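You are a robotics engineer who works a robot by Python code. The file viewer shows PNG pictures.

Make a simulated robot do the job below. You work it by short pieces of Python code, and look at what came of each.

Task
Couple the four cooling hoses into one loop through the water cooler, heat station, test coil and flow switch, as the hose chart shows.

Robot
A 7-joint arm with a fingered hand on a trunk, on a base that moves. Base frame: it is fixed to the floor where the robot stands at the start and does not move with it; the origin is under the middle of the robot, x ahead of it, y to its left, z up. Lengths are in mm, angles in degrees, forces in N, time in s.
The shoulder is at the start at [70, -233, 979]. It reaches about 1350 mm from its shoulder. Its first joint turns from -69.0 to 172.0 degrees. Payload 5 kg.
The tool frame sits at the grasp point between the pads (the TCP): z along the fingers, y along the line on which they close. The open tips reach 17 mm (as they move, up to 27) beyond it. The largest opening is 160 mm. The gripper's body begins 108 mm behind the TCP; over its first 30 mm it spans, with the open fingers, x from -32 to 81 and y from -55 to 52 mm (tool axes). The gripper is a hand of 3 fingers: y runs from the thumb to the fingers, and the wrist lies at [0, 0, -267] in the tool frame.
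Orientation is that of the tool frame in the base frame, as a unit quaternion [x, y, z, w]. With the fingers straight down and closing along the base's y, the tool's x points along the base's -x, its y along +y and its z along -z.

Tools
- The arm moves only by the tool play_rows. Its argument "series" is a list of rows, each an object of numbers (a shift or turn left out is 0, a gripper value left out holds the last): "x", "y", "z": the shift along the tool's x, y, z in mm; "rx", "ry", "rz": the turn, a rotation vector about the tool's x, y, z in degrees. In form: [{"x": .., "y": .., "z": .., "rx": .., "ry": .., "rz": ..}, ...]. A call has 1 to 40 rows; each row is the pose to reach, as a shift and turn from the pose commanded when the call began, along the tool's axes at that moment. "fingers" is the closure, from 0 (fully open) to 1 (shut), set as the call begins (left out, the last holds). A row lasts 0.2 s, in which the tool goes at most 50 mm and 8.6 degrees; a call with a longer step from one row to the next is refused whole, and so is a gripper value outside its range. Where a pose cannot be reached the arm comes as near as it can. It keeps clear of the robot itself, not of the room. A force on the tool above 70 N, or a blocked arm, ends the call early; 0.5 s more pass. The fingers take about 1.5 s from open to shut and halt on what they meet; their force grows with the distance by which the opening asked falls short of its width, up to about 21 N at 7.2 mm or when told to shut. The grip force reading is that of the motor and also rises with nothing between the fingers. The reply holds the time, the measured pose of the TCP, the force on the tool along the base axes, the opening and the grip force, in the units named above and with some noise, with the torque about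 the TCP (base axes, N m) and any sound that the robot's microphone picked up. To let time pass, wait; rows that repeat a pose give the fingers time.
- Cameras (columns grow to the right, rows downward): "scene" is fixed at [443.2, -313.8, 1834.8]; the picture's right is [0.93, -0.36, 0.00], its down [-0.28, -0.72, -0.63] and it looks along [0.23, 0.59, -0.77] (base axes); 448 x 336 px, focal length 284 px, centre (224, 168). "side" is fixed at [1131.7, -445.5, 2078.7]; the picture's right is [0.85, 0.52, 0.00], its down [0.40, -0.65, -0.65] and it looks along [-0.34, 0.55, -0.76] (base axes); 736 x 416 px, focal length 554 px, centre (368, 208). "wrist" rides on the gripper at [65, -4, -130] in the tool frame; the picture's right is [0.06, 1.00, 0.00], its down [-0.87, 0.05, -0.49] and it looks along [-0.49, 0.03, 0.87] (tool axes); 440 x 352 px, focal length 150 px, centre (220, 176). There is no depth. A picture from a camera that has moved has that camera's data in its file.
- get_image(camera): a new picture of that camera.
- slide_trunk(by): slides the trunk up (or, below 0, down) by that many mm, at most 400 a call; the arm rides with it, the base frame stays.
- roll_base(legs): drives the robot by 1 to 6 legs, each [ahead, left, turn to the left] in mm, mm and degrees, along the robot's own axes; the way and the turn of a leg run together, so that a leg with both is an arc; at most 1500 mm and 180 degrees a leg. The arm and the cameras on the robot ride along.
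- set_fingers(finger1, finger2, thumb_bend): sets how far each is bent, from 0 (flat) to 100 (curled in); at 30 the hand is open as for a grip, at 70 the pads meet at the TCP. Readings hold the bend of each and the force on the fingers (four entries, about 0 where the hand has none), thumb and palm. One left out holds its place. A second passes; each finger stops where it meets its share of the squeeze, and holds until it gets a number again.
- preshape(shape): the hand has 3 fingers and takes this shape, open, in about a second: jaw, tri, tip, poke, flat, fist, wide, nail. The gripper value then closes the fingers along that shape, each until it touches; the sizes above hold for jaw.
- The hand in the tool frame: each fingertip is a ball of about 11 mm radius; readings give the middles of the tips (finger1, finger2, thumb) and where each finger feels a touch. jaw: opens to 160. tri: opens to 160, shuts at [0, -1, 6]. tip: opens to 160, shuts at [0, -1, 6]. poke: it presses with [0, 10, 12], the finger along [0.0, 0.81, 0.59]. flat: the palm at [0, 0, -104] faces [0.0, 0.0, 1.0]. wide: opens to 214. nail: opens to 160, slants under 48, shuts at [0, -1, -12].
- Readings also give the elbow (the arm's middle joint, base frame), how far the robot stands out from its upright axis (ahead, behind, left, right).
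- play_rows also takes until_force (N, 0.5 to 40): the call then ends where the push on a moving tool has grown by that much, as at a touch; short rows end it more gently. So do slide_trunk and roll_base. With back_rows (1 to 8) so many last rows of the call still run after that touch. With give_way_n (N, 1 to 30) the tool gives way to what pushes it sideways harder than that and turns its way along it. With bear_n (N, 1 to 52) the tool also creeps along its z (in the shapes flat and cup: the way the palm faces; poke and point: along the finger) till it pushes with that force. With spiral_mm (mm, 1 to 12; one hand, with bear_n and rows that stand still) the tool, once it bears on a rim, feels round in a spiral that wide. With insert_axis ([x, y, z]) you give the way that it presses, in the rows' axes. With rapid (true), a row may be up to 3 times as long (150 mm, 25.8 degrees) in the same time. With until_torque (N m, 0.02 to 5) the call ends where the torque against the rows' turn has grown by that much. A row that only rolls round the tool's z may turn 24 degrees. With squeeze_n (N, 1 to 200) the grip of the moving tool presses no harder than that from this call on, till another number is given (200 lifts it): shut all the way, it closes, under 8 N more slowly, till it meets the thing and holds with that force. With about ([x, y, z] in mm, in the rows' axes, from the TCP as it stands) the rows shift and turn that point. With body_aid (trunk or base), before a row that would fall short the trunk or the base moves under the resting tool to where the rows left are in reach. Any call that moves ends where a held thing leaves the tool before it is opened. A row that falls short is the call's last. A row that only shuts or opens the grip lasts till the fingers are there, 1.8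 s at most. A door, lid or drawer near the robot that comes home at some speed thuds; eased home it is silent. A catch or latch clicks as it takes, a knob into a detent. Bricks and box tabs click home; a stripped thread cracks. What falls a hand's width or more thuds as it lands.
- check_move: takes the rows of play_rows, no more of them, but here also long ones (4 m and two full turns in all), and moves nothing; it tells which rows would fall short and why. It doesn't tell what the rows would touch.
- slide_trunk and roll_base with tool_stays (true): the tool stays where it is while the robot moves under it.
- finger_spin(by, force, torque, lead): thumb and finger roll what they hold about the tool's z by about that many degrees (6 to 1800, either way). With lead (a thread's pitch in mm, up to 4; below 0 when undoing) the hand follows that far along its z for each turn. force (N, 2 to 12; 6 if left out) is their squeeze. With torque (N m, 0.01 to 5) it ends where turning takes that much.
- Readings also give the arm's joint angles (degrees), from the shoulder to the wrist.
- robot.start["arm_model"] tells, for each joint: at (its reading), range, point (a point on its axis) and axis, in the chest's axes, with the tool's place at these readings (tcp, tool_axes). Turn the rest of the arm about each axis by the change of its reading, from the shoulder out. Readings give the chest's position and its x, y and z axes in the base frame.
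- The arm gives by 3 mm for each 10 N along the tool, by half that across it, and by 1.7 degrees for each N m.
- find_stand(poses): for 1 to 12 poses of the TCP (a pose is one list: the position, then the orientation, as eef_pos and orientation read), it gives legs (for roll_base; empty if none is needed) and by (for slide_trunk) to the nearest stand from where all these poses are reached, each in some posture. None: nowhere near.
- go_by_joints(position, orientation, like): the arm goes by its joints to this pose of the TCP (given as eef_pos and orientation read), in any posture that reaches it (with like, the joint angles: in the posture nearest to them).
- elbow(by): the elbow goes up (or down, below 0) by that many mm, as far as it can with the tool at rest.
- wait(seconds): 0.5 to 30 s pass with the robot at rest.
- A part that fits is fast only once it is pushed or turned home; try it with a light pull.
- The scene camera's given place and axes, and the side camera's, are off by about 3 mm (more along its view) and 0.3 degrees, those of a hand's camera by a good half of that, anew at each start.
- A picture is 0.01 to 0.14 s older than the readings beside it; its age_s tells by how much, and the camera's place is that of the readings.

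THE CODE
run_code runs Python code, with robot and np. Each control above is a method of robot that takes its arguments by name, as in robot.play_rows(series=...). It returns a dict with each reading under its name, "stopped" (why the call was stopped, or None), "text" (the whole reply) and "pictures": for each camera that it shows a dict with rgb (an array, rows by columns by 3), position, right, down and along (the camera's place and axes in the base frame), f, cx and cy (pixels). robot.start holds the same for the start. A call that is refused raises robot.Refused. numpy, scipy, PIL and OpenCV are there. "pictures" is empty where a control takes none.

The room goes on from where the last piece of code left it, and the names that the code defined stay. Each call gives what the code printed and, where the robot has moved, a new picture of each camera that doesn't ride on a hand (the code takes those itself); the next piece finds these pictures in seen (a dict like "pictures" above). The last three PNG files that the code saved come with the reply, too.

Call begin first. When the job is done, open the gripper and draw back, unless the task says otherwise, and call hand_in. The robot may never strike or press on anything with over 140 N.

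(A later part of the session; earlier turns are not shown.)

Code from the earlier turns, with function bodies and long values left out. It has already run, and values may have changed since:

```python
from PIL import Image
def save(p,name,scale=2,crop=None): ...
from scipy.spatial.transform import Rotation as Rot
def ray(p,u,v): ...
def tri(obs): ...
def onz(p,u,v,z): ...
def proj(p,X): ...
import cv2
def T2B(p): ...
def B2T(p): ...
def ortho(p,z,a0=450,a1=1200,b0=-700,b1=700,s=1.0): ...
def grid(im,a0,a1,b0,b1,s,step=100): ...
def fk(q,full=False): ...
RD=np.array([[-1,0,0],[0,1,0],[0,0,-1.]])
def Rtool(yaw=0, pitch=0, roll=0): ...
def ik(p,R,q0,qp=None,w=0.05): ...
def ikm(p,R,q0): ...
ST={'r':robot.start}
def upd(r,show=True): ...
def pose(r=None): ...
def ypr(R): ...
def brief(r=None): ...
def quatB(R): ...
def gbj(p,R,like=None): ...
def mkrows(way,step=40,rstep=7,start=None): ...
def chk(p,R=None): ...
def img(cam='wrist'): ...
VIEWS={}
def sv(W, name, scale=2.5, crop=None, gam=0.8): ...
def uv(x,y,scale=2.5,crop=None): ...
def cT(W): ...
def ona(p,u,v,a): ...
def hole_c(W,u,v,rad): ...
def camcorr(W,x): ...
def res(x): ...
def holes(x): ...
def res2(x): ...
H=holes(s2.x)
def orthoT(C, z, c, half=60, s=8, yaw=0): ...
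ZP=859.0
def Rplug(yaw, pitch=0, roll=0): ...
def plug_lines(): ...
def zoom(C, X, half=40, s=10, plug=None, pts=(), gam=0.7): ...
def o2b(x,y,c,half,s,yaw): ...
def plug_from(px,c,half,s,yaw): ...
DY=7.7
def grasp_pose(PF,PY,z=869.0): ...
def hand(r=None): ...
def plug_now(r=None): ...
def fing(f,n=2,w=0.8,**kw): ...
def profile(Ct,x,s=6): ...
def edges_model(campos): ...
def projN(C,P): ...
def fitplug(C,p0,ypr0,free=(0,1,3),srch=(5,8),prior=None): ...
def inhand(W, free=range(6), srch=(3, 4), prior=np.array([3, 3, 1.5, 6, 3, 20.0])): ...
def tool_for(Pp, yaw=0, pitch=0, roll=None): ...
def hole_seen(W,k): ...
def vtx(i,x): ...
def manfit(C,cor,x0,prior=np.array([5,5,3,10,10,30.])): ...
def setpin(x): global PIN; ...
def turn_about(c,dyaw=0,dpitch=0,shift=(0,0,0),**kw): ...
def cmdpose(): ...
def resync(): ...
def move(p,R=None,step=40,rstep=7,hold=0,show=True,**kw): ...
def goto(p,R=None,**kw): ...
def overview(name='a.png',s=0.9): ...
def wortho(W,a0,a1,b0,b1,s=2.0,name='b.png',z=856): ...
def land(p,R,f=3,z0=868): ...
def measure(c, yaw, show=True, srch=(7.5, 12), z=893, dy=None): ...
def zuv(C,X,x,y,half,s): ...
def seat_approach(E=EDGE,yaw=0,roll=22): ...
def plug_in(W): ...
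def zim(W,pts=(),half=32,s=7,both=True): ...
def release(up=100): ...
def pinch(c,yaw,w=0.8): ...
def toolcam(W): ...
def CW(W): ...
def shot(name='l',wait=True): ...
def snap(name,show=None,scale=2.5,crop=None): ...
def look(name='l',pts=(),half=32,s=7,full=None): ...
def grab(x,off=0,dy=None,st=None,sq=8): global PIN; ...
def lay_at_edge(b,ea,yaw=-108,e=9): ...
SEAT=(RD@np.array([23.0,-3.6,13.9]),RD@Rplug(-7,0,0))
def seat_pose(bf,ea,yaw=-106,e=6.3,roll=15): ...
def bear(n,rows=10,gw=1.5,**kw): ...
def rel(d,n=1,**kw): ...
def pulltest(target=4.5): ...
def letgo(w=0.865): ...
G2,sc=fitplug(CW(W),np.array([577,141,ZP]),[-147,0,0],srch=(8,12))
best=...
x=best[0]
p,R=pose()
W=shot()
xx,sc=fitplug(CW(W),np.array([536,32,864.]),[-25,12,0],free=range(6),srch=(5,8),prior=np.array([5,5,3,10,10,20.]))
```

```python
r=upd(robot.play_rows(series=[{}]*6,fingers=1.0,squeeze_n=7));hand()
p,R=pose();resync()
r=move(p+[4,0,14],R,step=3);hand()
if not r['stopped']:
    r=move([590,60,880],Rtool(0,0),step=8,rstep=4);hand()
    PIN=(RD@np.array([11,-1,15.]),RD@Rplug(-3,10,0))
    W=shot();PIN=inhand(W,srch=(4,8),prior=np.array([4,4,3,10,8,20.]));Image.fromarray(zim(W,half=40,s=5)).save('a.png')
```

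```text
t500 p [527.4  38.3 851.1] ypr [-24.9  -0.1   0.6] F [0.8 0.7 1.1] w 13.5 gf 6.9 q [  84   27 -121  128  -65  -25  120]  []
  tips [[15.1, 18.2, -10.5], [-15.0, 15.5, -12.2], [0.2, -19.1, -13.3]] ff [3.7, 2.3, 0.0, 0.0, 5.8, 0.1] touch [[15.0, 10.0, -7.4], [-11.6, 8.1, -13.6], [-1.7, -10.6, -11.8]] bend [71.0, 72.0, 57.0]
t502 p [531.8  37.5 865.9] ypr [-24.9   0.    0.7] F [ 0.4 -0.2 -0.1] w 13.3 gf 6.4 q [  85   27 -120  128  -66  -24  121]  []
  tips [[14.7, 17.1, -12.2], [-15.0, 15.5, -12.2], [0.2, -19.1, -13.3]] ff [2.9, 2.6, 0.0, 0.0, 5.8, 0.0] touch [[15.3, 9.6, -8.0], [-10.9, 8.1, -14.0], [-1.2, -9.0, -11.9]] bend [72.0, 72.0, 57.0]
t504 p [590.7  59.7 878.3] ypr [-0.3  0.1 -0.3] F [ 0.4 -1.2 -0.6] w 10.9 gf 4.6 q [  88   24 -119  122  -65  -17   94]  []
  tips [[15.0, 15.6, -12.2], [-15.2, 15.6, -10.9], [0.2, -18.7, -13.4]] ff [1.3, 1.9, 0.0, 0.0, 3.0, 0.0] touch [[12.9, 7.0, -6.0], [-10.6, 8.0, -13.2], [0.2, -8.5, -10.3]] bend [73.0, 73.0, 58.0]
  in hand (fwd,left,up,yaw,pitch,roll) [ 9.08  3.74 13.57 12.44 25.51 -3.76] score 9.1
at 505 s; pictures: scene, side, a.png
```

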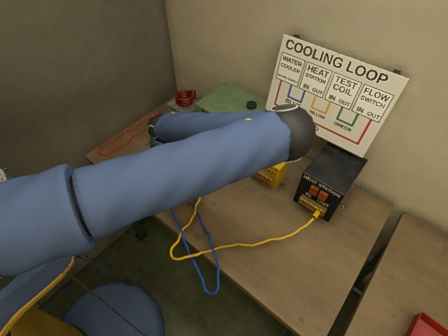

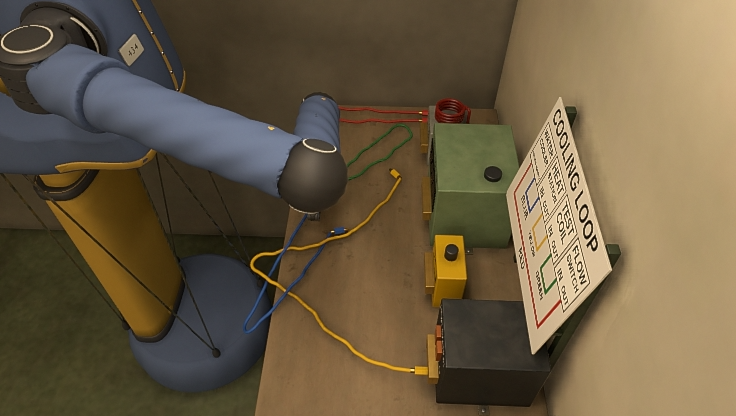

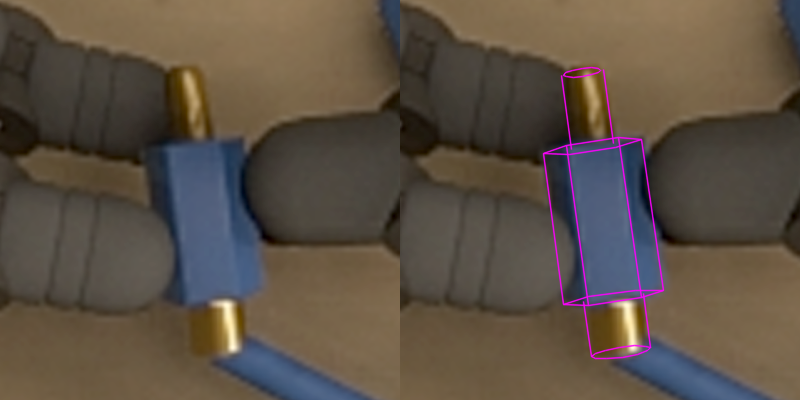

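```python
r=move([680,130,870],Rtool(28,0),step=8,rstep=4);hand()
r=move([680,130,846],Rtool(28,0),step=1.5,until_force=2);hand()
fing(0.81,w=0.5)
p,R=pose();r=move(p+[0,0,40],R,step=10)
x=measure((678,128),40,srch=(10,24))
overview()
```

```text
t508 p [680.8 127.6 868.5] ypr [27.7 -0.3  0. ] F [-0.4 -0.8 -0.2] w 8.8 gf 6.4 q [  89   17 -119  108  -62  -10   60]  []
  tips [[14.7, 14.7, -11.6], [-15.2, 13.8, -11.8], [-0.6, -18.0, -12.1]] ff [2.2, 2.5, 0.1, 0.0, 4.2, 0.1] touch [[13.0, 6.9, -5.3], [-12.2, 6.7, -15.3], [0.0, -9.8, -8.9]] bend [73.0, 73.0, 58.0]
t510 p [679.7 129.3 859.5] ypr [27.7 -0.3  0. ] F [-0.3 -0.6  1. ] w 8.6 gf 7.0 q [  88   17 -119  107  -62  -10   60] STOP:stopped in row 9: the force on the tool changed by as much as was asked; the commanded pose now lies on the row's line, as far along as the tool got []
  tips [[14.7, 14.7, -11.6], [-15.2, 13.8, -11.8], [-0.6, -18.0, -12.1]] ff [4.3, 2.9, 0.0, 0.0, 5.3, 0.1] touch [[13.0, 7.5, -5.9], [-13.8, 7.9, -15.6], [0.6, -9.2, -9.6]] bend [73.0, 73.0, 58.0]
t514 p [680.9 130.2 897.9] ypr [27.6 -0.1  0.1] F [-0.1 -0.5 -1.2] w 28.1 gf 0.1 q [  90   18 -117  110  -64   -8   62]  []
t515 p [693.5 141.2 894.4] ypr [47.9 -0.1  0.1] F [-0.2 -0.3  0.1] w 28.1 gf 0.0 q [  91   15 -119  107  -62   -8   40]  []
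plug [678.07 133.85 859.    39.97   0.     0.  ] score 1.3
at 516 s; pictures: scene, side, b.png, a.png
```

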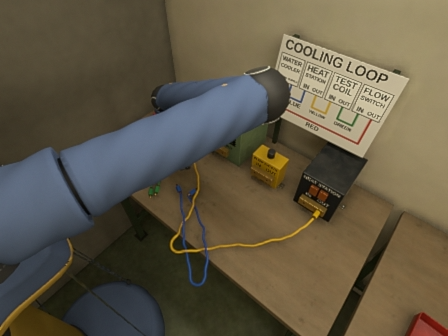

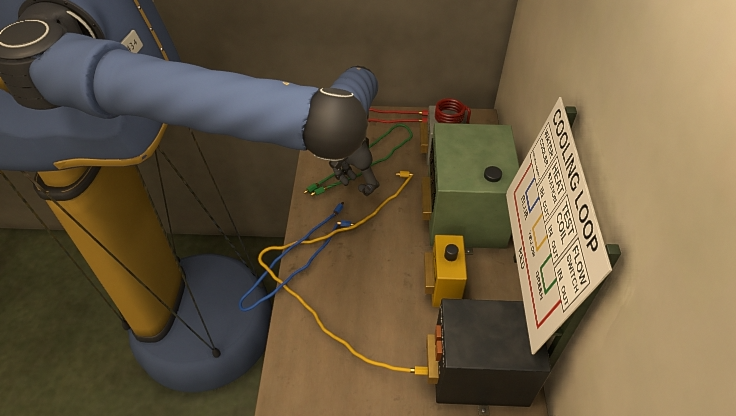

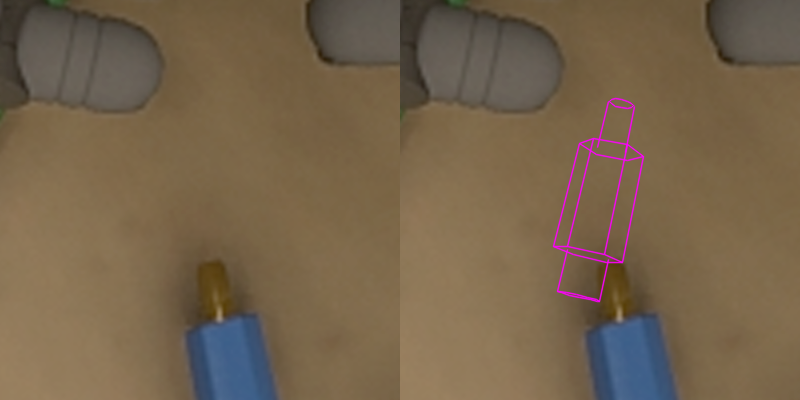

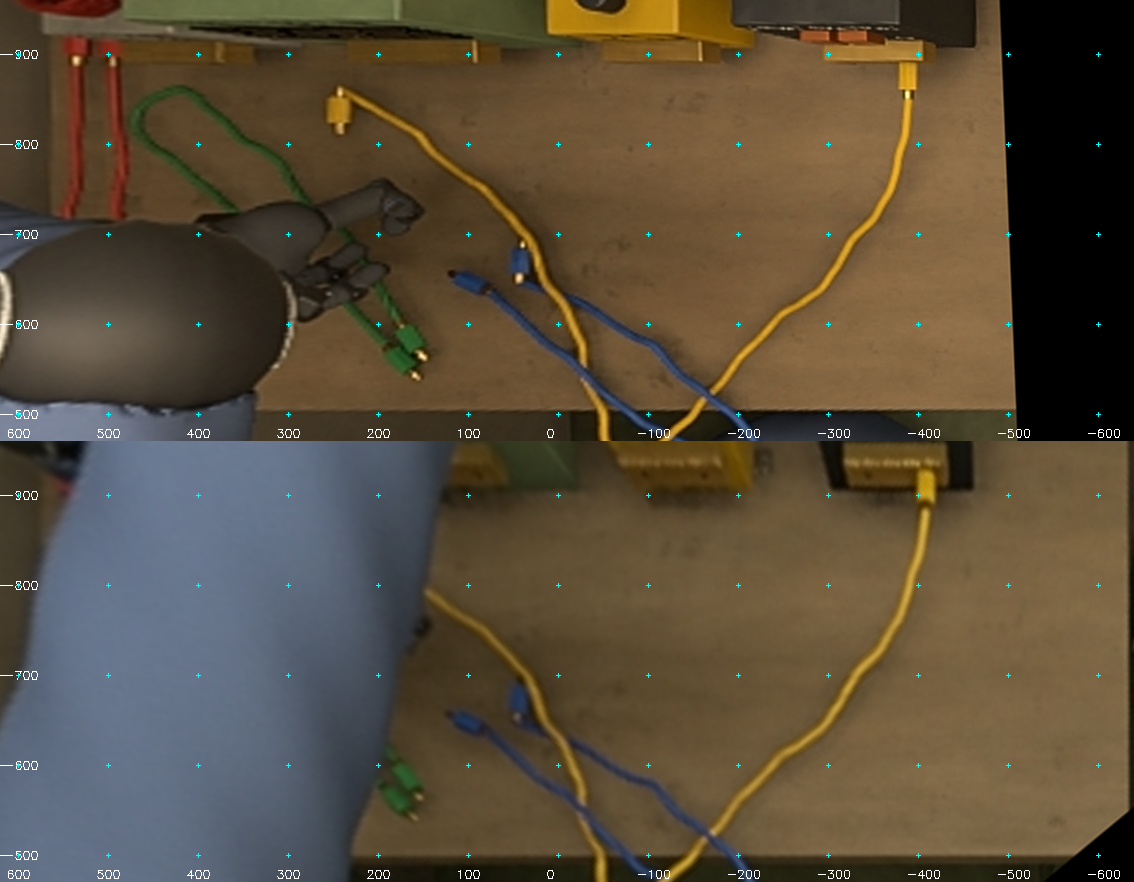

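```python
def cmask(im,col):
    h=cv2.cvtColor(im,cv2.COLOR_RGB2HSV).astype(int);Hh,S,V=h[...,0],h[...,1],h[...,2]
    if col=='b': return (Hh>95)&(Hh<125)&(S>70)
    if col=='g': return (Hh>42)&(Hh<80)&(S>90)
    if col=='r': return ((Hh<7)|(Hh>172))&(S>150)
    return (Hh>17)&(Hh<30)&(S>190)&(V>90)
def findplug(W,col,c,yaw,rad=60):
    C=CW(W);s=2;g=np.arange(-rad-20,rad+20,1/s);aa,bb=np.meshgrid(c[0]+g,c[1]+g,indexing='ij')
    q=projN(C,np.c_[aa.ravel(),bb.ravel(),np.full(aa.size,ZP+1)]).reshape(*aa.shape,2).astype(np.float32)-0.5
    m=cmask(cv2.remap(np.asarray(C['rgb']).astype(np.uint8),q[...,0],q[...,1],cv2.INTER_LINEAR),col).astype(np.uint8)
    m=cv2.morphologyEx(m,cv2.MORPH_CLOSE,np.ones((3,3)));m=cv2.morphologyEx(m,cv2.MORPH_OPEN,cv2.getStructuringElement(cv2.MORPH_ELLIPSE,(25,25)))
    n,lab=cv2.connectedComponents(m);out=[]
    for i in range(1,n):
        P=np.c_[aa[lab==i],bb[lab==i]]
        if len(P)<900: continue
        mu=P.mean(0);w_,v=np.linalg.eigh(np.cov(P.T));y=np.degrees(np.arctan2(v[1,1],v[0,1]))
        y=yaw+(y-yaw+90)%180-90;out.append((np.linalg.norm(mu-np.array(c[:2])),mu,y))
    if not out: return None
    _,mu,y=min(out,key=lambda t:t[0]);return mu,y
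def measure(c,yaw,col,show=True,z=893):
    for it in range(3):
        f=Rplug(yaw)[:,0];c=np.array([c[0],c[1],ZP])
        goto([*(c+f*22)[:2],z],Rtool(yaw+DY,0),step=30)
        W=shot('m');o=findplug(W,col,c,yaw)
        if o is None: print('no plug found');sv(W,'b.png',1.5);return None
        d=np.linalg.norm(o[0]-c[:2]);dyw=abs(o[1]-yaw);c=np.array([*o[0],ZP]);yaw=o[1]
        if d<22 and dyw<30: break
    f=Rplug(yaw)[:,0]
    x,sc=fitplug(CW(W),c+f*13,[yaw,0,0],srch=(4,12));print('plug',x,'score %.1f'%sc)
    if show: Image.fromarray(zoom(CW(W),x[:3]-f*14,60,3,(x[:3],Rplug(*x[3:])))).save('b.png')
    return x
x=measure((648,90),62,'b')
```

```text
t518 p [658.4 107.3 894.3] ypr [70.1  0.1 -0.2] F [ 0.7  0.3 -0.4] w 28.1 gf 0.1 q [  92   18 -122  112  -60  -11   20]  []
plug [653.    97.95 859.    64.69   0.     0.  ] score 6.4
at 518 s; pictures: scene, side, b.png
```

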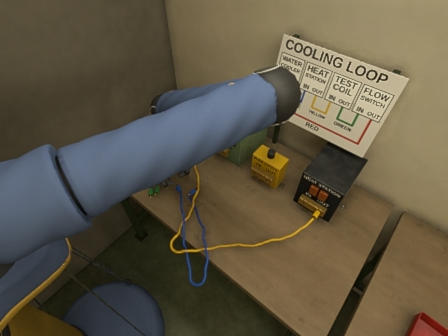

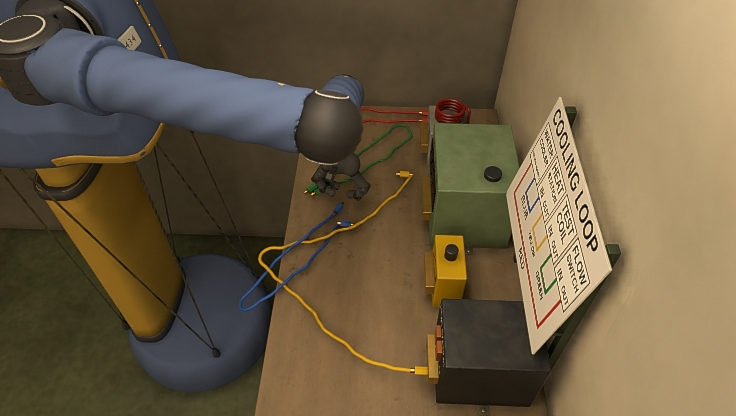

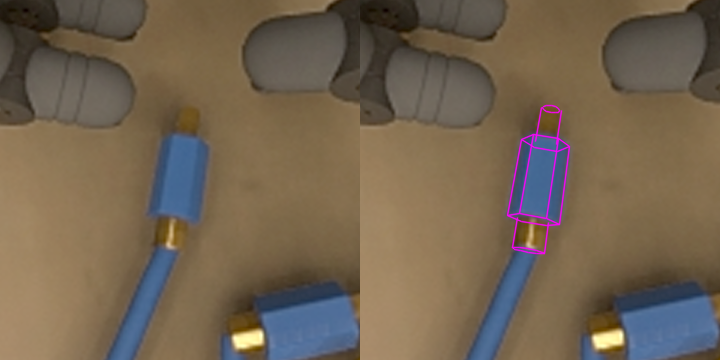

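```python
if grab(x,st=23):
    r=move([660,200,885],Rtool(65,0),step=10,rstep=4)
    r=move([650,270,885],Rtool(60,0),step=10,rstep=4);hand()
    r=goto([628,140,895],Rtool(42,0),step=10,rstep=4)
    W=shot();PIN=inhand(W);hand()
    G2n,sc=fitplug(CW(W),G2[:3],G2[3:],srch=(5,8));print(G2n,sc)
    Image.fromarray(zoom(CW(W),G2n[:3]+[20,0,0],70,4,(G2n[:3],Rplug(*G2n[3:])))).save('b.png')
```

```text
t520 p [641.1  77.3 872.7] ypr [72.2  0.   0.2] F [-0.6  1.   0. ] w 28.1 gf 0.1 q [  90   21 -124  114  -58  -13   16]  []
t524 p [642.1  78.2 849.2] ypr [72.2  0.   0.2] F [ 0.3 -0.5  0.2] w 30.1 gf 0.1 q [  88   20 -125  112  -57  -14   15] STOP:stopped in row 18: the force on the tool changed by as much as was asked; the commanded pose now lies on the row's line, as far along as the tool got []
  tips [[15.0, 25.0, -12.5], [-14.9, 26.0, -11.9], [-0.5, -26.3, -13.3]] ff [0.0, 0.2, 0.0, 0.1, 0.5, 0.0] touch [None, None, [-0.4, -27.0, -0.6]] bend [68.0, 67.0, 53.0]
t526 p [642.8  79.1 847.7] ypr [72.2  0.   0.2] F [ 0.8 -1.9  3. ] w 12.5 gf 4.6 q [  88   20 -125  112  -57  -14   15]  []
t527 p [642.2  77.3 863.2] ypr [72.2 -0.1  0.2] F [ 0.  -0.6 -0.8] w 10.3 gf 8.6 q [  89   20 -124  113  -58  -14   16]  []
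  tips [[15.5, 14.3, -11.4], [-14.9, 14.3, -12.3], [-0.1, -20.3, -12.5]] ff [2.6, 3.6, 0.0, 0.0, 6.3, 0.0] touch [[14.9, 5.3, -9.7], [-14.3, 5.7, -8.6], [-0.7, -10.4, -8.8]] bend [73.0, 73.0, 57.0]
  in hand (fwd,left,up,yaw,pitch,roll) [23.15 -2.95 10.32 -6.74 -2.23  3.23] score 6.0
t531 p [658.5 199.  884.2] ypr [65.3 -0.2  0.4] F [-0.7  0.3  0.1] w 10.2 gf 7.5 q [  89    9 -119  106  -62   -8   29]  []
t533 p [650.4 272.6 885.7] ypr [60.2  0.1  0.1] F [ 0.1 -1.4 -0.2] w 10.1 gf 8.5 q [  88    3 -117  102  -64   -8   37]  []
  tips [[15.5, 14.3, -11.4], [-14.9, 14.3, -12.3], [-0.1, -20.3, -12.5]] ff [2.4, 3.6, 0.0, 0.1, 6.3, 0.0] touch [[15.6, 5.0, -9.9], [-13.7, 5.7, -9.4], [-1.3, -10.8, -9.1]] bend [73.0, 73.0, 57.0]
t537 p [627.1 138.4 894.7] ypr [42.   0.2  0. ] F [ 0.5  1.2 -0.2] w 10.1 gf 7.7 q [  88   16 -118  114  -65  -13   53]  []
  in hand (fwd,left,up,yaw,pitch,roll) [23.4  -2.8   8.81 -5.55 -2.32  3.66] score 7.0
  tips [[15.5, 14.3, -11.4], [-14.9, 14.3, -12.3], [-0.1, -20.3, -12.5]] ff [2.7, 3.7, 0.0, 0.0, 6.1, 0.0] touch [[15.8, 5.2, -10.1], [-13.8, 6.3, -8.8], [-0.7, -11.1, -8.9]] bend [73.0, 73.0, 57.0]
[ 574.38  144.48  859.   -146.82    0.      0.  ] 5.12178732404854
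at 538 s; pictures: scene, side, a.png, b.png
```

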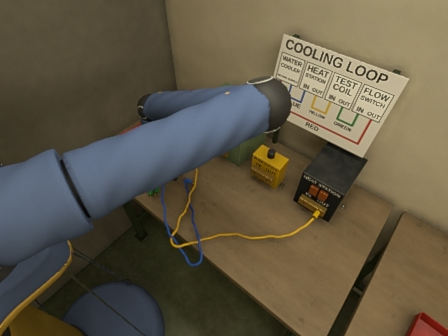

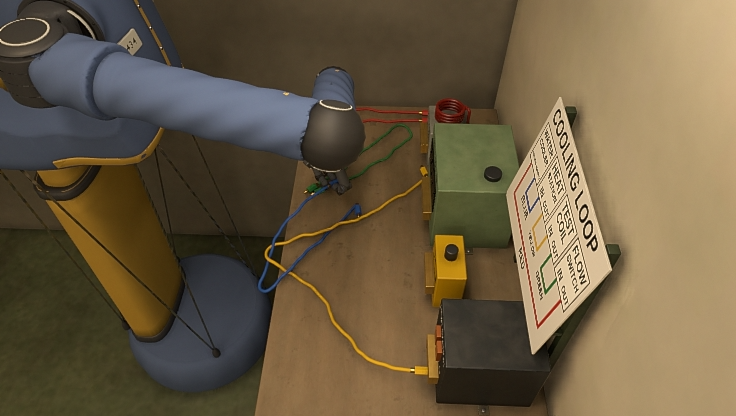

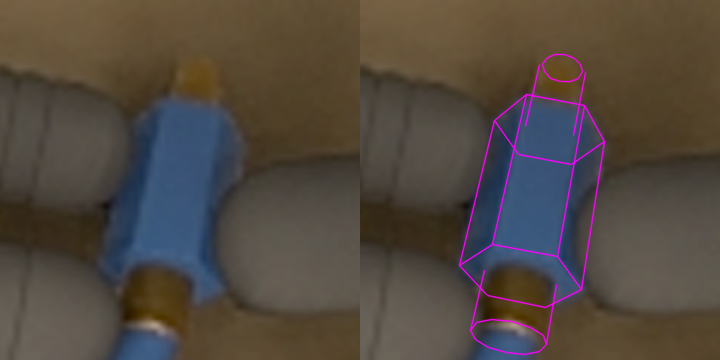

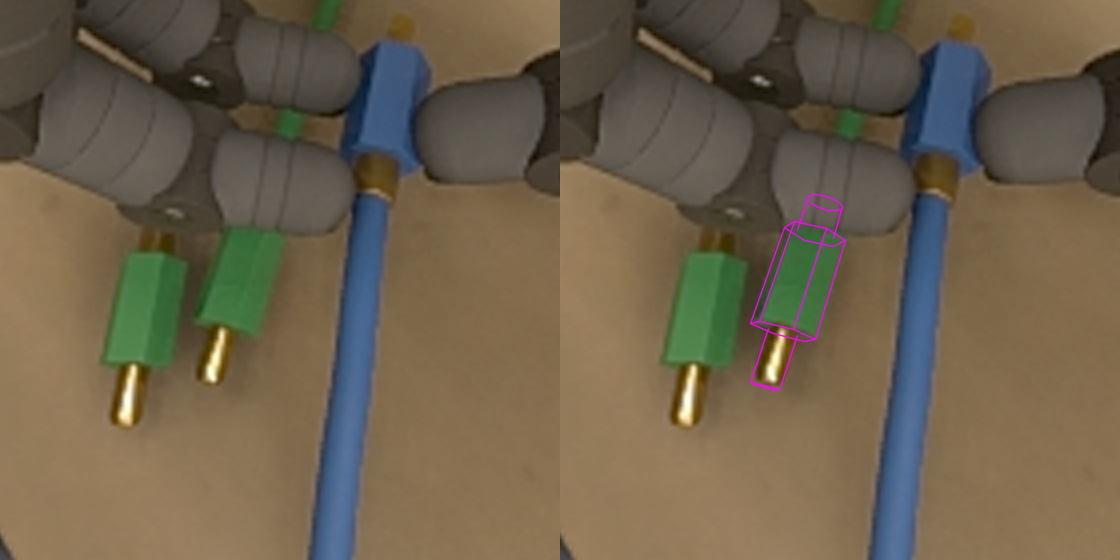

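```python
def lay_on(S,yaw,fwd=0):
    # S: pose of the lying plug; yaw: heading of the held plug (parallel or opposite)
    cen=S[:3]-14*Rplug(S[3])[:,0];f=Rplug(yaw)[:,0];front=cen+f*(14+fwd)+[0,0,16]
    fw=RD@PIN[1][:,0];dy=np.degrees(np.arctan2(fw[1],fw[0]))
    R=Rtool(yaw-dy,0,0.5);p=front-R@PIN[0]
    goto([p[0],p[1],882],R,step=8,rstep=4)
    goto([p[0],p[1],871],R,step=4)
    r=move([p[0],p[1],859],R,step=1,until_force=2);hand()
    return front
def loosen(front,yaw,f=0.88):
    fing(f,w=0.5)
    W=shot();x,sc=fitplug(CW(W),front,[yaw,0,0],srch=(5,12));print('plug',x,'score %.1f'%sc,'wanted',front)
    x6,sc=fitplug(CW(W),x[:3],x[3:],free=range(6),srch=(1.25,4),prior=np.array([3,3,1.5,6,5,20.]));print('6dof',x6,'score %.1f'%sc);hand()
    Image.fromarray(zoom(CW(W),x[:3]-Rplug(x[3])[:,0]*14,36,6,(x[:3],Rplug(*x[3:])))).save('a.png')
    return x
G2=(G2+G2n)/2
PIN=(RD@np.array([23.1,-2.85,9.6]),RD@Rplug(-6,-1,3))
fr=lay_on(G2,G2[3]+180)
x=loosen(fr,G2[3]+180)
```

```text
t539 p [578.2 147.7 883.1] ypr [39.2  0.1  0.6] F [ 0.2 -0.  -0.1] w 10.1 gf 8.2 q [  86   15 -118  118  -65  -17   60]  []
t540 p [579.7 147.9 871.1] ypr [38.7  0.   0.7] F [ 0.2  0.8 -1.2] w 10.1 gf 7.6 q [  85   15 -118  117  -64  -17   59]  []
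t542 p [577.5 147.7 866.9] ypr [38.7  0.1  0.6] F [ 0.6 -0.1  1. ] w 10.2 gf 7.8 q [  85   15 -119  116  -64  -18   59] STOP:stopped in row 6: the force on the tool changed by as much as was asked; the commanded pose now lies on the row's line, as far along as the tool got []
  tips [[15.5, 14.3, -11.4], [-14.9, 14.3, -12.3], [-0.1, -20.3, -12.5]] ff [2.4, 3.9, 0.0, 0.0, 6.7, 0.0] touch [[15.8, 4.0, -10.5], [-14.7, 6.1, -9.9], [-0.9, -11.3, -9.6]] bend [73.0, 73.0, 57.0]
plug [594.52 164.49 875.    53.02   0.     0.  ] score 5.6 wanted [598.14 159.32 875.  ]
6dof [594.76 164.69 875.38  51.66  -1.38   0.77] score 5.6
  tips [[14.9, 21.2, -11.9], [-15.0, 19.3, -10.5], [0.3, -22.9, -14.0]] ff [0.0, 0.1, 0.0, 0.1, 0.0, 0.0] touch None bend [70.0, 70.0, 56.0]
at 544 s; pictures: scene, side, a.png
```

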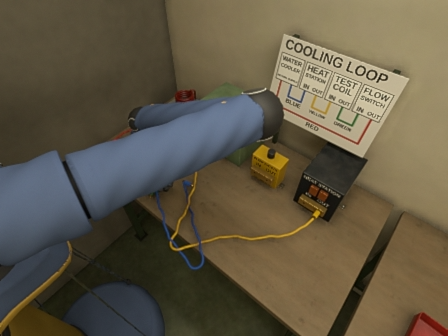

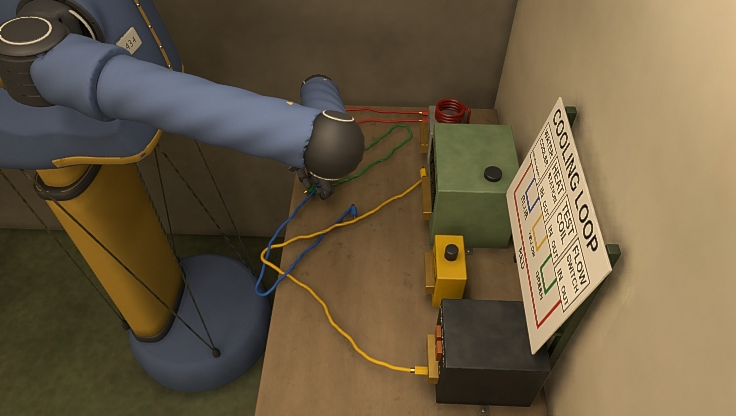

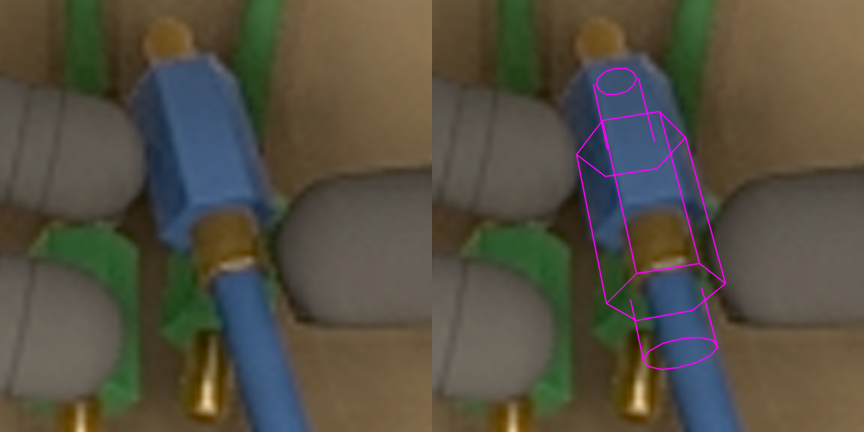

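```python
W=shot();res_=[]
for z0,pt in ((875,0),(872,-8),(868,-15),(864,-22)):
    c0=onz(CW(W),*ST['zmap'](180,95),z0)
    xx,sc=fitplug(CW(W),c0,[55,pt,0],free=range(6),srch=(4,8),prior=np.array([5,5,3,10,8,30.]));print(xx,sc,'in tool',RD@W['pose'][1].T@(xx[:3]-W['pose'][0]));res_.append((sc,xx))
xx=max(res_,key=lambda t:t[0])[1]
Image.fromarray(zoom(CW(W),xx[:3]-Rplug(*xx[3:])[:,0]*14,36,7,(xx[:3],Rplug(*xx[3:])))).save('a.png')
```

```text
[600.91 174.13 877.02  54.71   1.96  -1.14] 7.224282450782346 in tool [34.4   6.55 11.01]
[601.44 174.65 876.17  54.82   2.41  -1.4 ] 7.1329877885896735 in tool [35.14  6.61 10.16]
[603.83 176.29 870.43  51.78 -18.01  -3.46] 6.5007728784911505 in tool [38.03  6.33  4.42]
[605.08 177.42 868.6   51.54 -17.82  -3.95] 6.359991228646992 in tool [39.71  6.41  2.58]
at 545 s; pictures: scene, side, a.png
```

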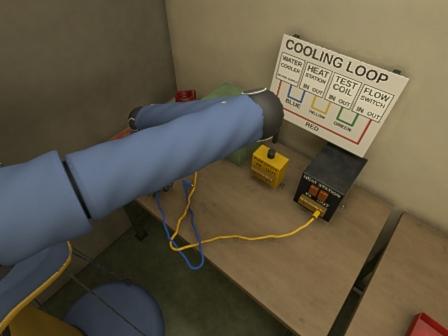

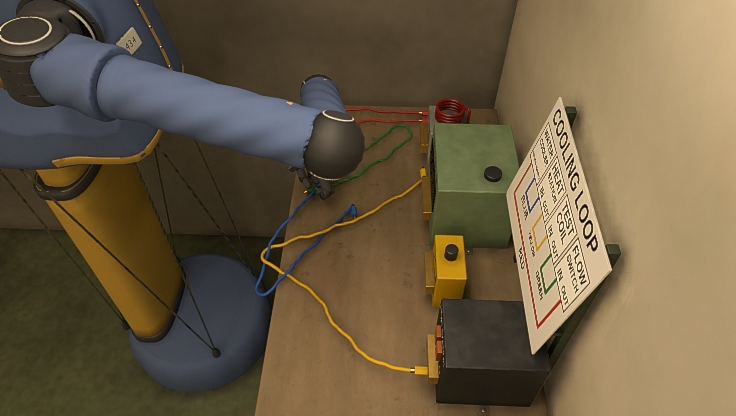

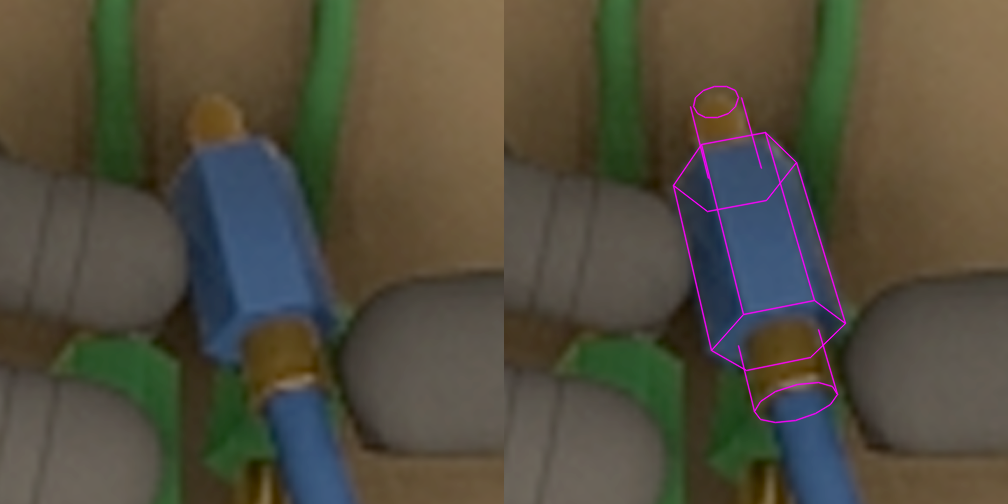

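```python
def seat_on(x,roll=14,dz=0):
    R=Rplug(x[3],0,roll)@SEAT[1].T;p=x[:3]-R@SEAT[0]+[0,0,dz]
    r=move(p,R,step=1.5,rstep=2.5,until_force=4);hand();return r
def close_lift(up=(0,0,16)):
    global PIN
    r=upd(robot.play_rows(series=[{}]*6,fingers=1.0,squeeze_n=6));hand()
    p,R=pose();resync()
    r=move(p+up,R,step=3)
    if r['stopped']: return False
    r=move(p+up+[0,0,6],R,step=6,squeeze_n=12)
    W=shot();hand();best=None
    for yw in (-20,-7,6):
        PIN=(RD@np.array([23,-3.6+(yw+7)*0.25,13.9]),RD@Rplug(yw,0,-20));Q=inhand(W,srch=(5,4),prior=np.array([4,4,1.5,10,4,20.]))
        if best is None or ST['sc']>best[0]: best=(ST['sc'],Q)
    PIN=best[1];Image.fromarray(zim(W,half=30,s=7)).save('a.png');return True
def inhand(W,free=range(6),srch=(3,4),prior=np.array([3,3,1.5,6,3,20.])):
    Ct=toolcam(W);Cu={**Ct,**{k:RD@Ct[k] for k in ('position','right','down','along')}}
    e=Rot.from_matrix(RD@PIN[1]).as_euler('ZYX',degrees=True)*[1,-1,1]
    x,sc=fitplug(Cu,RD@PIN[0],e,free,srch,prior);ST['sc']=sc
    print('  in hand (fwd,left,up,yaw,pitch,roll)',x,'score %.1f'%sc)
    return (RD@x[:3],RD@Rplug(*x[3:]))
xs=np.array([601.3,174.5,876,54.7,0,0])
r=seat_on(xs)
W=shot();xx,sc=fitplug(CW(W),xs[:3],xs[3:],free=range(6),srch=(5,12),prior=np.array([5,5,2,10,6,30.]));print(xx,sc,'in tool',RD@W['pose'][1].T@(xx[:3]-W['pose'][0]))
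Image.fromarray(zoom(CW(W),xx[:3]-Rplug(*xx[3:])[:,0]*14,36,6,(xx[:3],Rplug(*xx[3:])))).save('a.png')
```

```text
t548 p [585.3 160.  865.1] ypr [62.   1.6 14. ] F [-0.   0.1  0. ] w 19.5 gf 0.0 q [  84   20 -117  111  -57   -4   25]  []
  tips [[14.9, 21.2, -11.9], [-15.0, 19.3, -10.5], [0.1, -21.1, -12.5]] ff [0.0, 0.1, 0.0, 0.0, 0.0, 0.0] touch None bend [70.0, 71.0, 56.0]
[595.93 174.64 879.42  53.95   1.73   2.05] 7.1243711525338105 in tool [19.46  1.47 14.67]
at 548 s; pictures: scene, side, a.png
```

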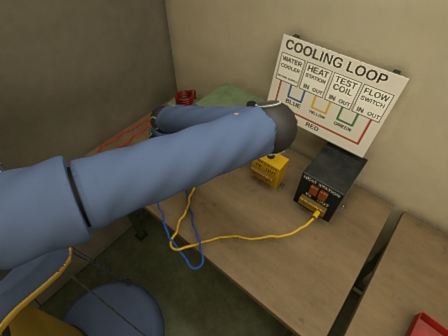

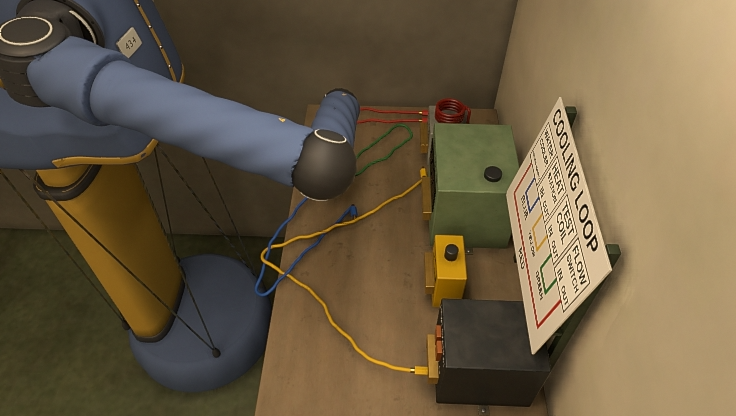

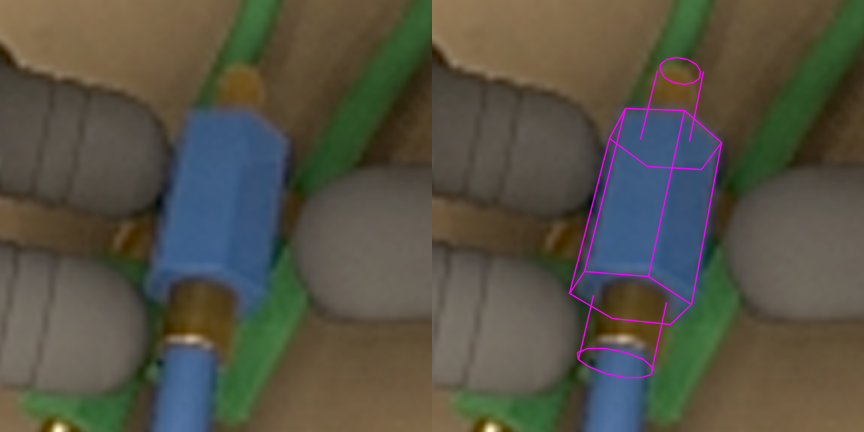

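```python
f=Rplug(54)[:,0]
rel(-f*2+[0,0,-1.5],2);brief()
ok=close_lift()
```

```text
t549 p [584.3 157.4 861.9] ypr [62.   1.6 14. ] F [-0.7  0.8  0.5] w 19.6 gf 0.1 q [  84   20 -117  112  -57   -4   25]  []
t551 p [583.7 156.4 863.4] ypr [62.   1.6 14. ] F [-0.8  0.7  1.3] w 13.4 gf 6.0 q [  84   20 -117  111  -57   -4   25]  []
  tips [[15.4, 17.1, -12.0], [-15.1, 15.5, -11.6], [-0.7, -19.0, -13.7]] ff [3.5, 1.9, 0.1, 0.0, 3.5, 0.1] touch [[14.1, 8.7, -7.2], [-14.1, 7.5, -11.0], [-1.3, -8.4, -15.9]] bend [72.0, 72.0, 57.0]
t552 p [584.6 155.7 878. ] ypr [62.   1.6 14. ] F [-0.  -0.9  0.3] w 13.0 gf 5.6 q [  85   20 -117  113  -57   -4   26]  []
t553 p [582.5 156.5 884.3] ypr [62.   1.6 14. ] F [-0.2 -0.4  0.2] w 12.4 gf 12.3 q [  86   20 -117  113  -57   -3   27]  []
  tips [[15.0, 15.8, -11.4], [-15.1, 15.5, -11.6], [0.0, -17.4, -13.4]] ff [4.1, 5.0, 0.0, 0.0, 9.4, 0.1] touch [[15.1, 8.0, -12.3], [-14.0, 7.8, -11.1], [-0.6, -8.8, -15.0]] bend [72.0, 72.0, 58.0]
  in hand (fwd,left,up,yaw,pitch,roll) [ 24.75  -0.52  15.47  -6.86   6.09 -22.41] score 6.0
  in hand (fwd,left,up,yaw,pitch,roll) [ 24.75  -0.44  15.42  -6.72   5.93 -21.88] score 6.1
  in hand (fwd,left,up,yaw,pitch,roll) [ 24.66  -0.43  15.51  -6.67   5.79 -21.82] score 6.1
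at 553 s; pictures: scene, side, a.png
```

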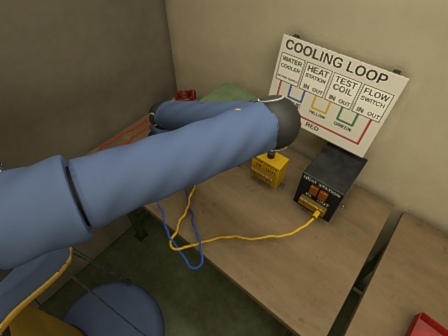

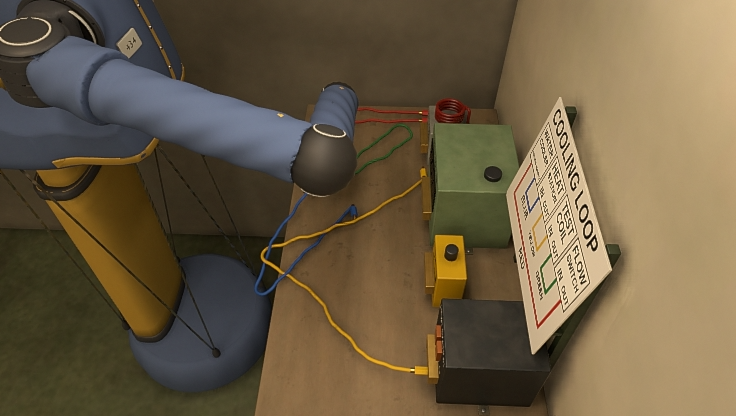

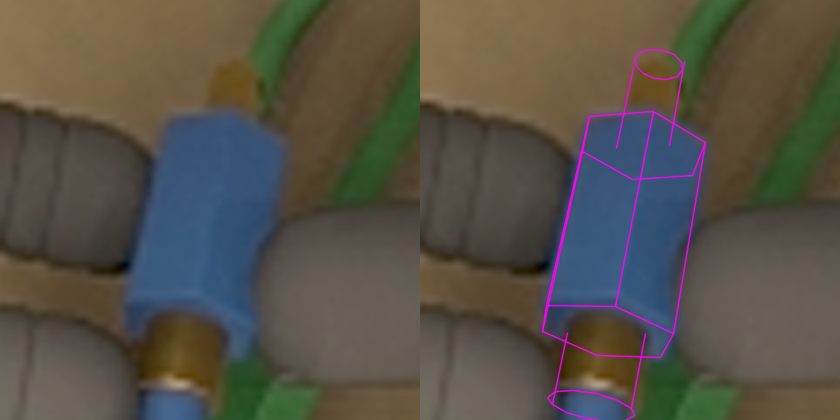

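```python
def approach(k,roll=10,dz=-0.5):
    tp,tR=tool_for(H[k]+[-45,0,dz],0,0,roll);r=goto(tp,tR,step=12,rstep=4)
    if r['stopped']: return None
    W=shot();hand();inhand(W);Y1=hole_seen(W,k)
    tp,tR=tool_for(H[k]+[-24,0,dz],0,0,roll);r=move(tp,tR,step=6,squeeze_n=200,fingers=1.0)
    W=shot();Y2=hole_seen(W,k);tgt=H[k]+np.clip((Y1+2*Y2-3*H[k])/4,-1.5,1.5)+[0,0,dz]
    tp,tR=tool_for(tgt+[-17,0,0],0,0,roll);r=move(tp,tR,step=2)
    W=shot();A=zim(W,[H[k]],30,6)
    r=bear(4)
    W=shot();Image.fromarray(np.vstack([A,zim(W,[H[k]],30,6)])).save('a.png');return r
PIN=(RD@np.array([25.2,-0.45,14.8]),RD@Rplug(-6.7,1.5,-22))
r=move([700,110,900],Rtool(35,0,10),step=10,rstep=4)
r=approach('SUP')
```

```text
t556 p [699.5 109.7 898.5] ypr [35.3 -0.2 10. ] F [ 0.2 -0.  -0.8] w 12.4 gf 12.0 q [  88   25 -115  106  -59   -2   43]  []
t560 p [815.7  44.6 894.4] ypr [ 7.  -0.3 10.2] F [-0.  -0.4  0.5] w 12.3 gf 12.1 q [  86   29 -112   95  -58    0   57]  []
  tips [[15.0, 15.8, -11.4], [-15.1, 15.5, -11.6], [0.0, -17.4, -13.4]] ff [3.7, 5.3, 0.0, 0.1, 9.8, 0.0] touch [[15.2, 7.8, -12.8], [-13.8, 7.7, -11.6], [-0.4, -8.4, -14.7]] bend [72.0, 72.0, 58.0]
  in hand (fwd,left,up,yaw,pitch,roll) [ 24.59  -0.42  14.79  -6.11   2.45 -24.92] score 7.5
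  hole seen [886.03  45.98 911.16] off [ 0.   -0.86  0.12]
t561 p [834.5  47.5 895.6] ypr [ 6.9 -0.5 10.3] F [-1.2  0.9 -0.9] w 11.6 gf 21.0 q [  86   28 -111   92  -58    1   55]  []
  hole seen [886.03  46.62 911.28] off [ 0.   -0.22  0.23]
t563 p [843.1  45.  895.8] ypr [ 7.  -0.3 10.3] F [-1.   0.6 -0.7] w 11.6 gf 21.1 q [  86   28 -111   91  -59    2   55]  []
t566 p [852.4  46.4 896.1] ypr [ 6.9 -0.3 10.2] F [-2.2 -1.2 -1. ] w 11.2 gf 20.6 q [  86   28 -111   89  -59    2   54]  []
  tips [[14.8, 14.4, -12.0], [-14.5, 15.5, -12.8], [0.1, -16.1, -15.6]] ff [6.3, 8.6, 0.1, 0.0, 17.8, 0.1] touch [[15.0, 7.7, -13.3], [-14.4, 6.6, -12.5], [-1.0, -8.7, -16.2]] bend [73.0, 73.0, 58.0]
  tip [891.82  46.39 910.45] mean [-1.   -0.54 -0.31] []
at 566 s; pictures: scene, side, a.png
```

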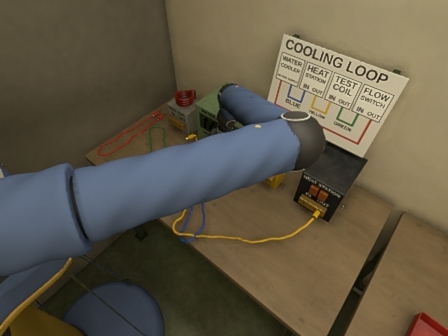

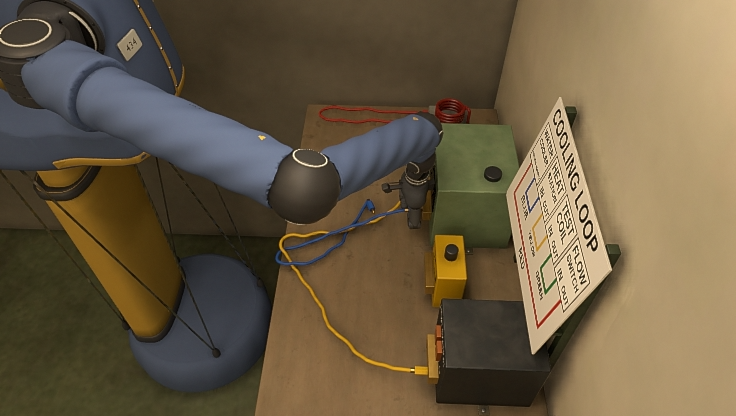

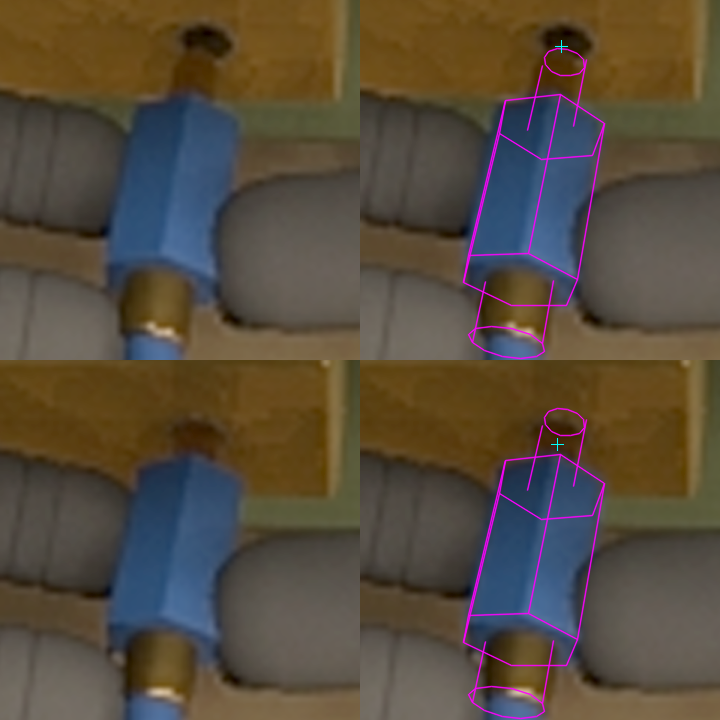

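```python
def home(k,steps=(8,13,18,21,24)):
    for n in steps:
        r=bear(n,rows=8)
        if 'heard' in r or r['stopped']: break
        if r['gripper_force']<15: print('grip eased');break
    W=shot();brief();Image.fromarray(zim(W,[H[k]],30,6)).save('a.png')
    return 'snap' in str(r.get('heard'))
ok=home('SUP');print(ok)
```

```text
t568 p [855.6  45.9 896.2] ypr [ 6.8 -0.5 10.2] F [-5.6 -1.  -0.2] w 11.1 gf 20.9 q [  86   27 -111   89  -59    3   54]  []
  tips [[14.8, 14.4, -12.0], [-14.5, 15.5, -12.8], [0.1, -16.1, -15.6]] ff [6.3, 9.3, 0.0, 0.0, 17.6, 0.1] touch [[14.9, 7.3, -12.9], [-15.0, 7.7, -12.2], [-0.7, -8.2, -14.7]] bend [73.0, 72.0, 58.0]
  tip [895.15  45.97 910.46] mean [-4.96 -0.82 -0.26] []
t570 p [857.2  46.2 895.1] ypr [ 6.9 -0.4 10.3] F [-12.2  -1.6   0.1] w 11.1 gf 21.0 q [  86   27 -111   88  -59    3   53]  []
  tips [[14.8, 14.4, -12.0], [-14.5, 15.5, -12.8], [0.1, -16.1, -15.6]] ff [6.4, 9.6, 0.0, 0.1, 17.6, 0.0] touch [[15.2, 6.0, -12.4], [-15.6, 8.3, -12.6], [-1.4, -7.7, -15.0]] bend [73.0, 72.0, 58.0]
  tip [896.67  46.23 909.37] mean [-10.39  -0.76  -0.02] []
t572 p [858.5  45.1 894.7] ypr [ 6.9 -0.2 10.3] F [-16.9  -1.4  -0.2] w 11.1 gf 20.9 q [  86   27 -111   88  -59    3   53]  []
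  tips [[14.8, 14.4, -12.0], [-15.0, 15.9, -12.4], [0.1, -16.1, -15.6]] ff [6.2, 10.0, 0.0, 0.1, 17.5, 0.1] touch [[16.4, 7.0, -13.9], [-14.7, 7.9, -12.9], [-1.2, -7.7, -15.3]] bend [73.0, 72.0, 58.0]
  tip [897.95  45.12 909.14] mean [-16.24  -0.46   0.67] []
t574 p [862.7  47.4 894.3] ypr [ 7.  -0.1 10.2] F [-22.3  -0.1   0.2] w 11.1 gf 20.5 q [  86   27 -111   87  -59    3   53]  [('heard', 'snap')]
  tips [[14.7, 15.8, -11.5], [-15.0, 15.9, -12.4], [0.1, -16.1, -15.6]] ff [6.7, 13.8, 0.0, 0.1, 17.5, 0.0] touch [[16.1, 7.3, -13.4], [-17.4, 10.7, -12.9], [-0.6, -7.5, -14.8]] bend [73.0, 72.0, 58.0]
  tip [902.14  47.48 908.81] mean [-17.51  -0.75   1.15] ['heard: snap']
t574 p [862.7  47.6 894.3] ypr [ 6.7  0.1 10.2] F [-20.3  -1.2   0.8] w 11.1 gf 20.6 q [  86   27 -111   87  -59    3   53]  []
True
at 574 s; pictures: scene, side, a.png
```

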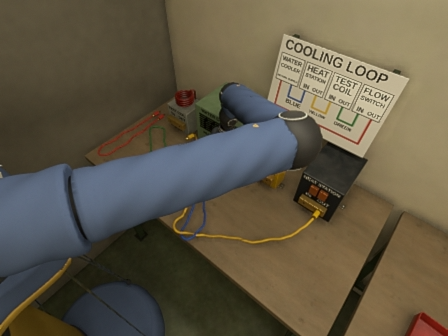

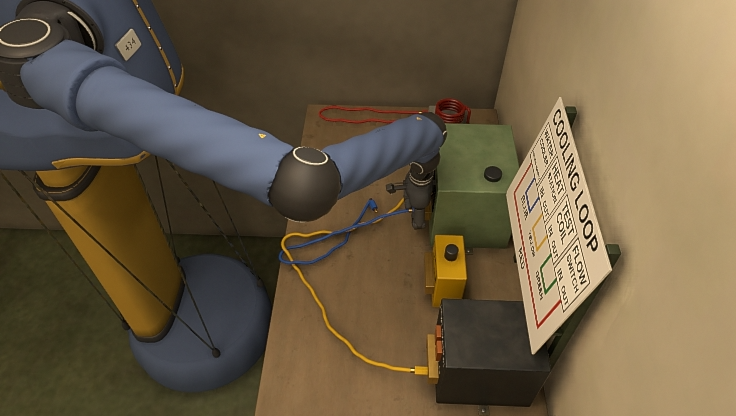

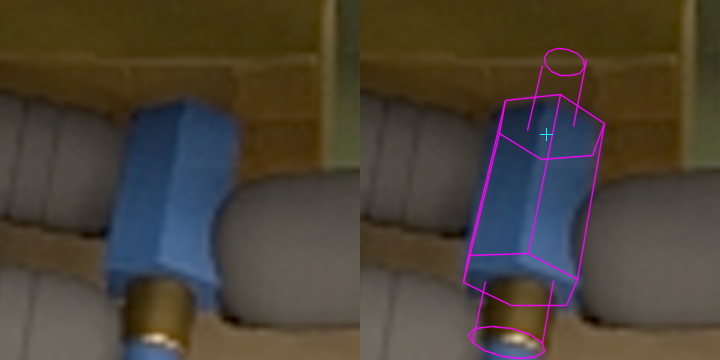

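```python
def survey(c=(620,100),rng=(440,940,-330,520),s=1.25,yaw=0):
    r=move([c[0],c[1],1075],Rtool(yaw,-3,0),show=False)
    fing(0.0,w=0.5);W=shot('o');wortho(W,*rng,s);fing(0.81,w=0.5);return W
print(pulltest());letgo()
W=shot();sv(W,'a.png',2.5,(140,100,320,250))
r=move([740,60,1000],Rtool(0,0,0))
W=survey((640,90))
```

```text
pull [-11.64   1.28   0.36] a 862.4 
  pull [-4.89 -0.89 -0.78] a 862.6 
  pull [2.77 0.07 0.97] a 862.3 
  pull [ 3.68  0.3  -0.92] a 862.2 
  pull [ 6.2   0.76 -2.23] a 862.0 
True
  tips [[14.7, 20.9, -11.5], [-15.5, 21.5, -11.8], [-0.6, -22.9, -12.9]] ff [0.1, 0.7, 0.0, 0.0, 0.0, 0.1] touch [None, [-24.4, 21.4, -12.0], None] bend [70.0, 70.0, 55.0]
t587 p [854.   41.3 920.6] ypr [ 6.5 -0.1 10.3] F [0.4 0.  0. ] w 21.4 gf 0.0 q [  87   29 -110   91  -60    3   55]  []
t588 p [813.8  41.8 935.1] ypr [ 6.5 -0.1 10.3] F [ 0.3 -0.4  0.2] w 21.4 gf 0.1 q [  87   31 -109   97  -61    0   58]  []
t590 p [740.   61.5 998.4] ypr [ 0.1  0.1 -0.3] F [ 0.   0.1 -0.5] w 21.6 gf 0.0 q [  91   27 -108  109  -74   -5   81]  []
at 597 s; pictures: scene, side, a.png, b.png
```

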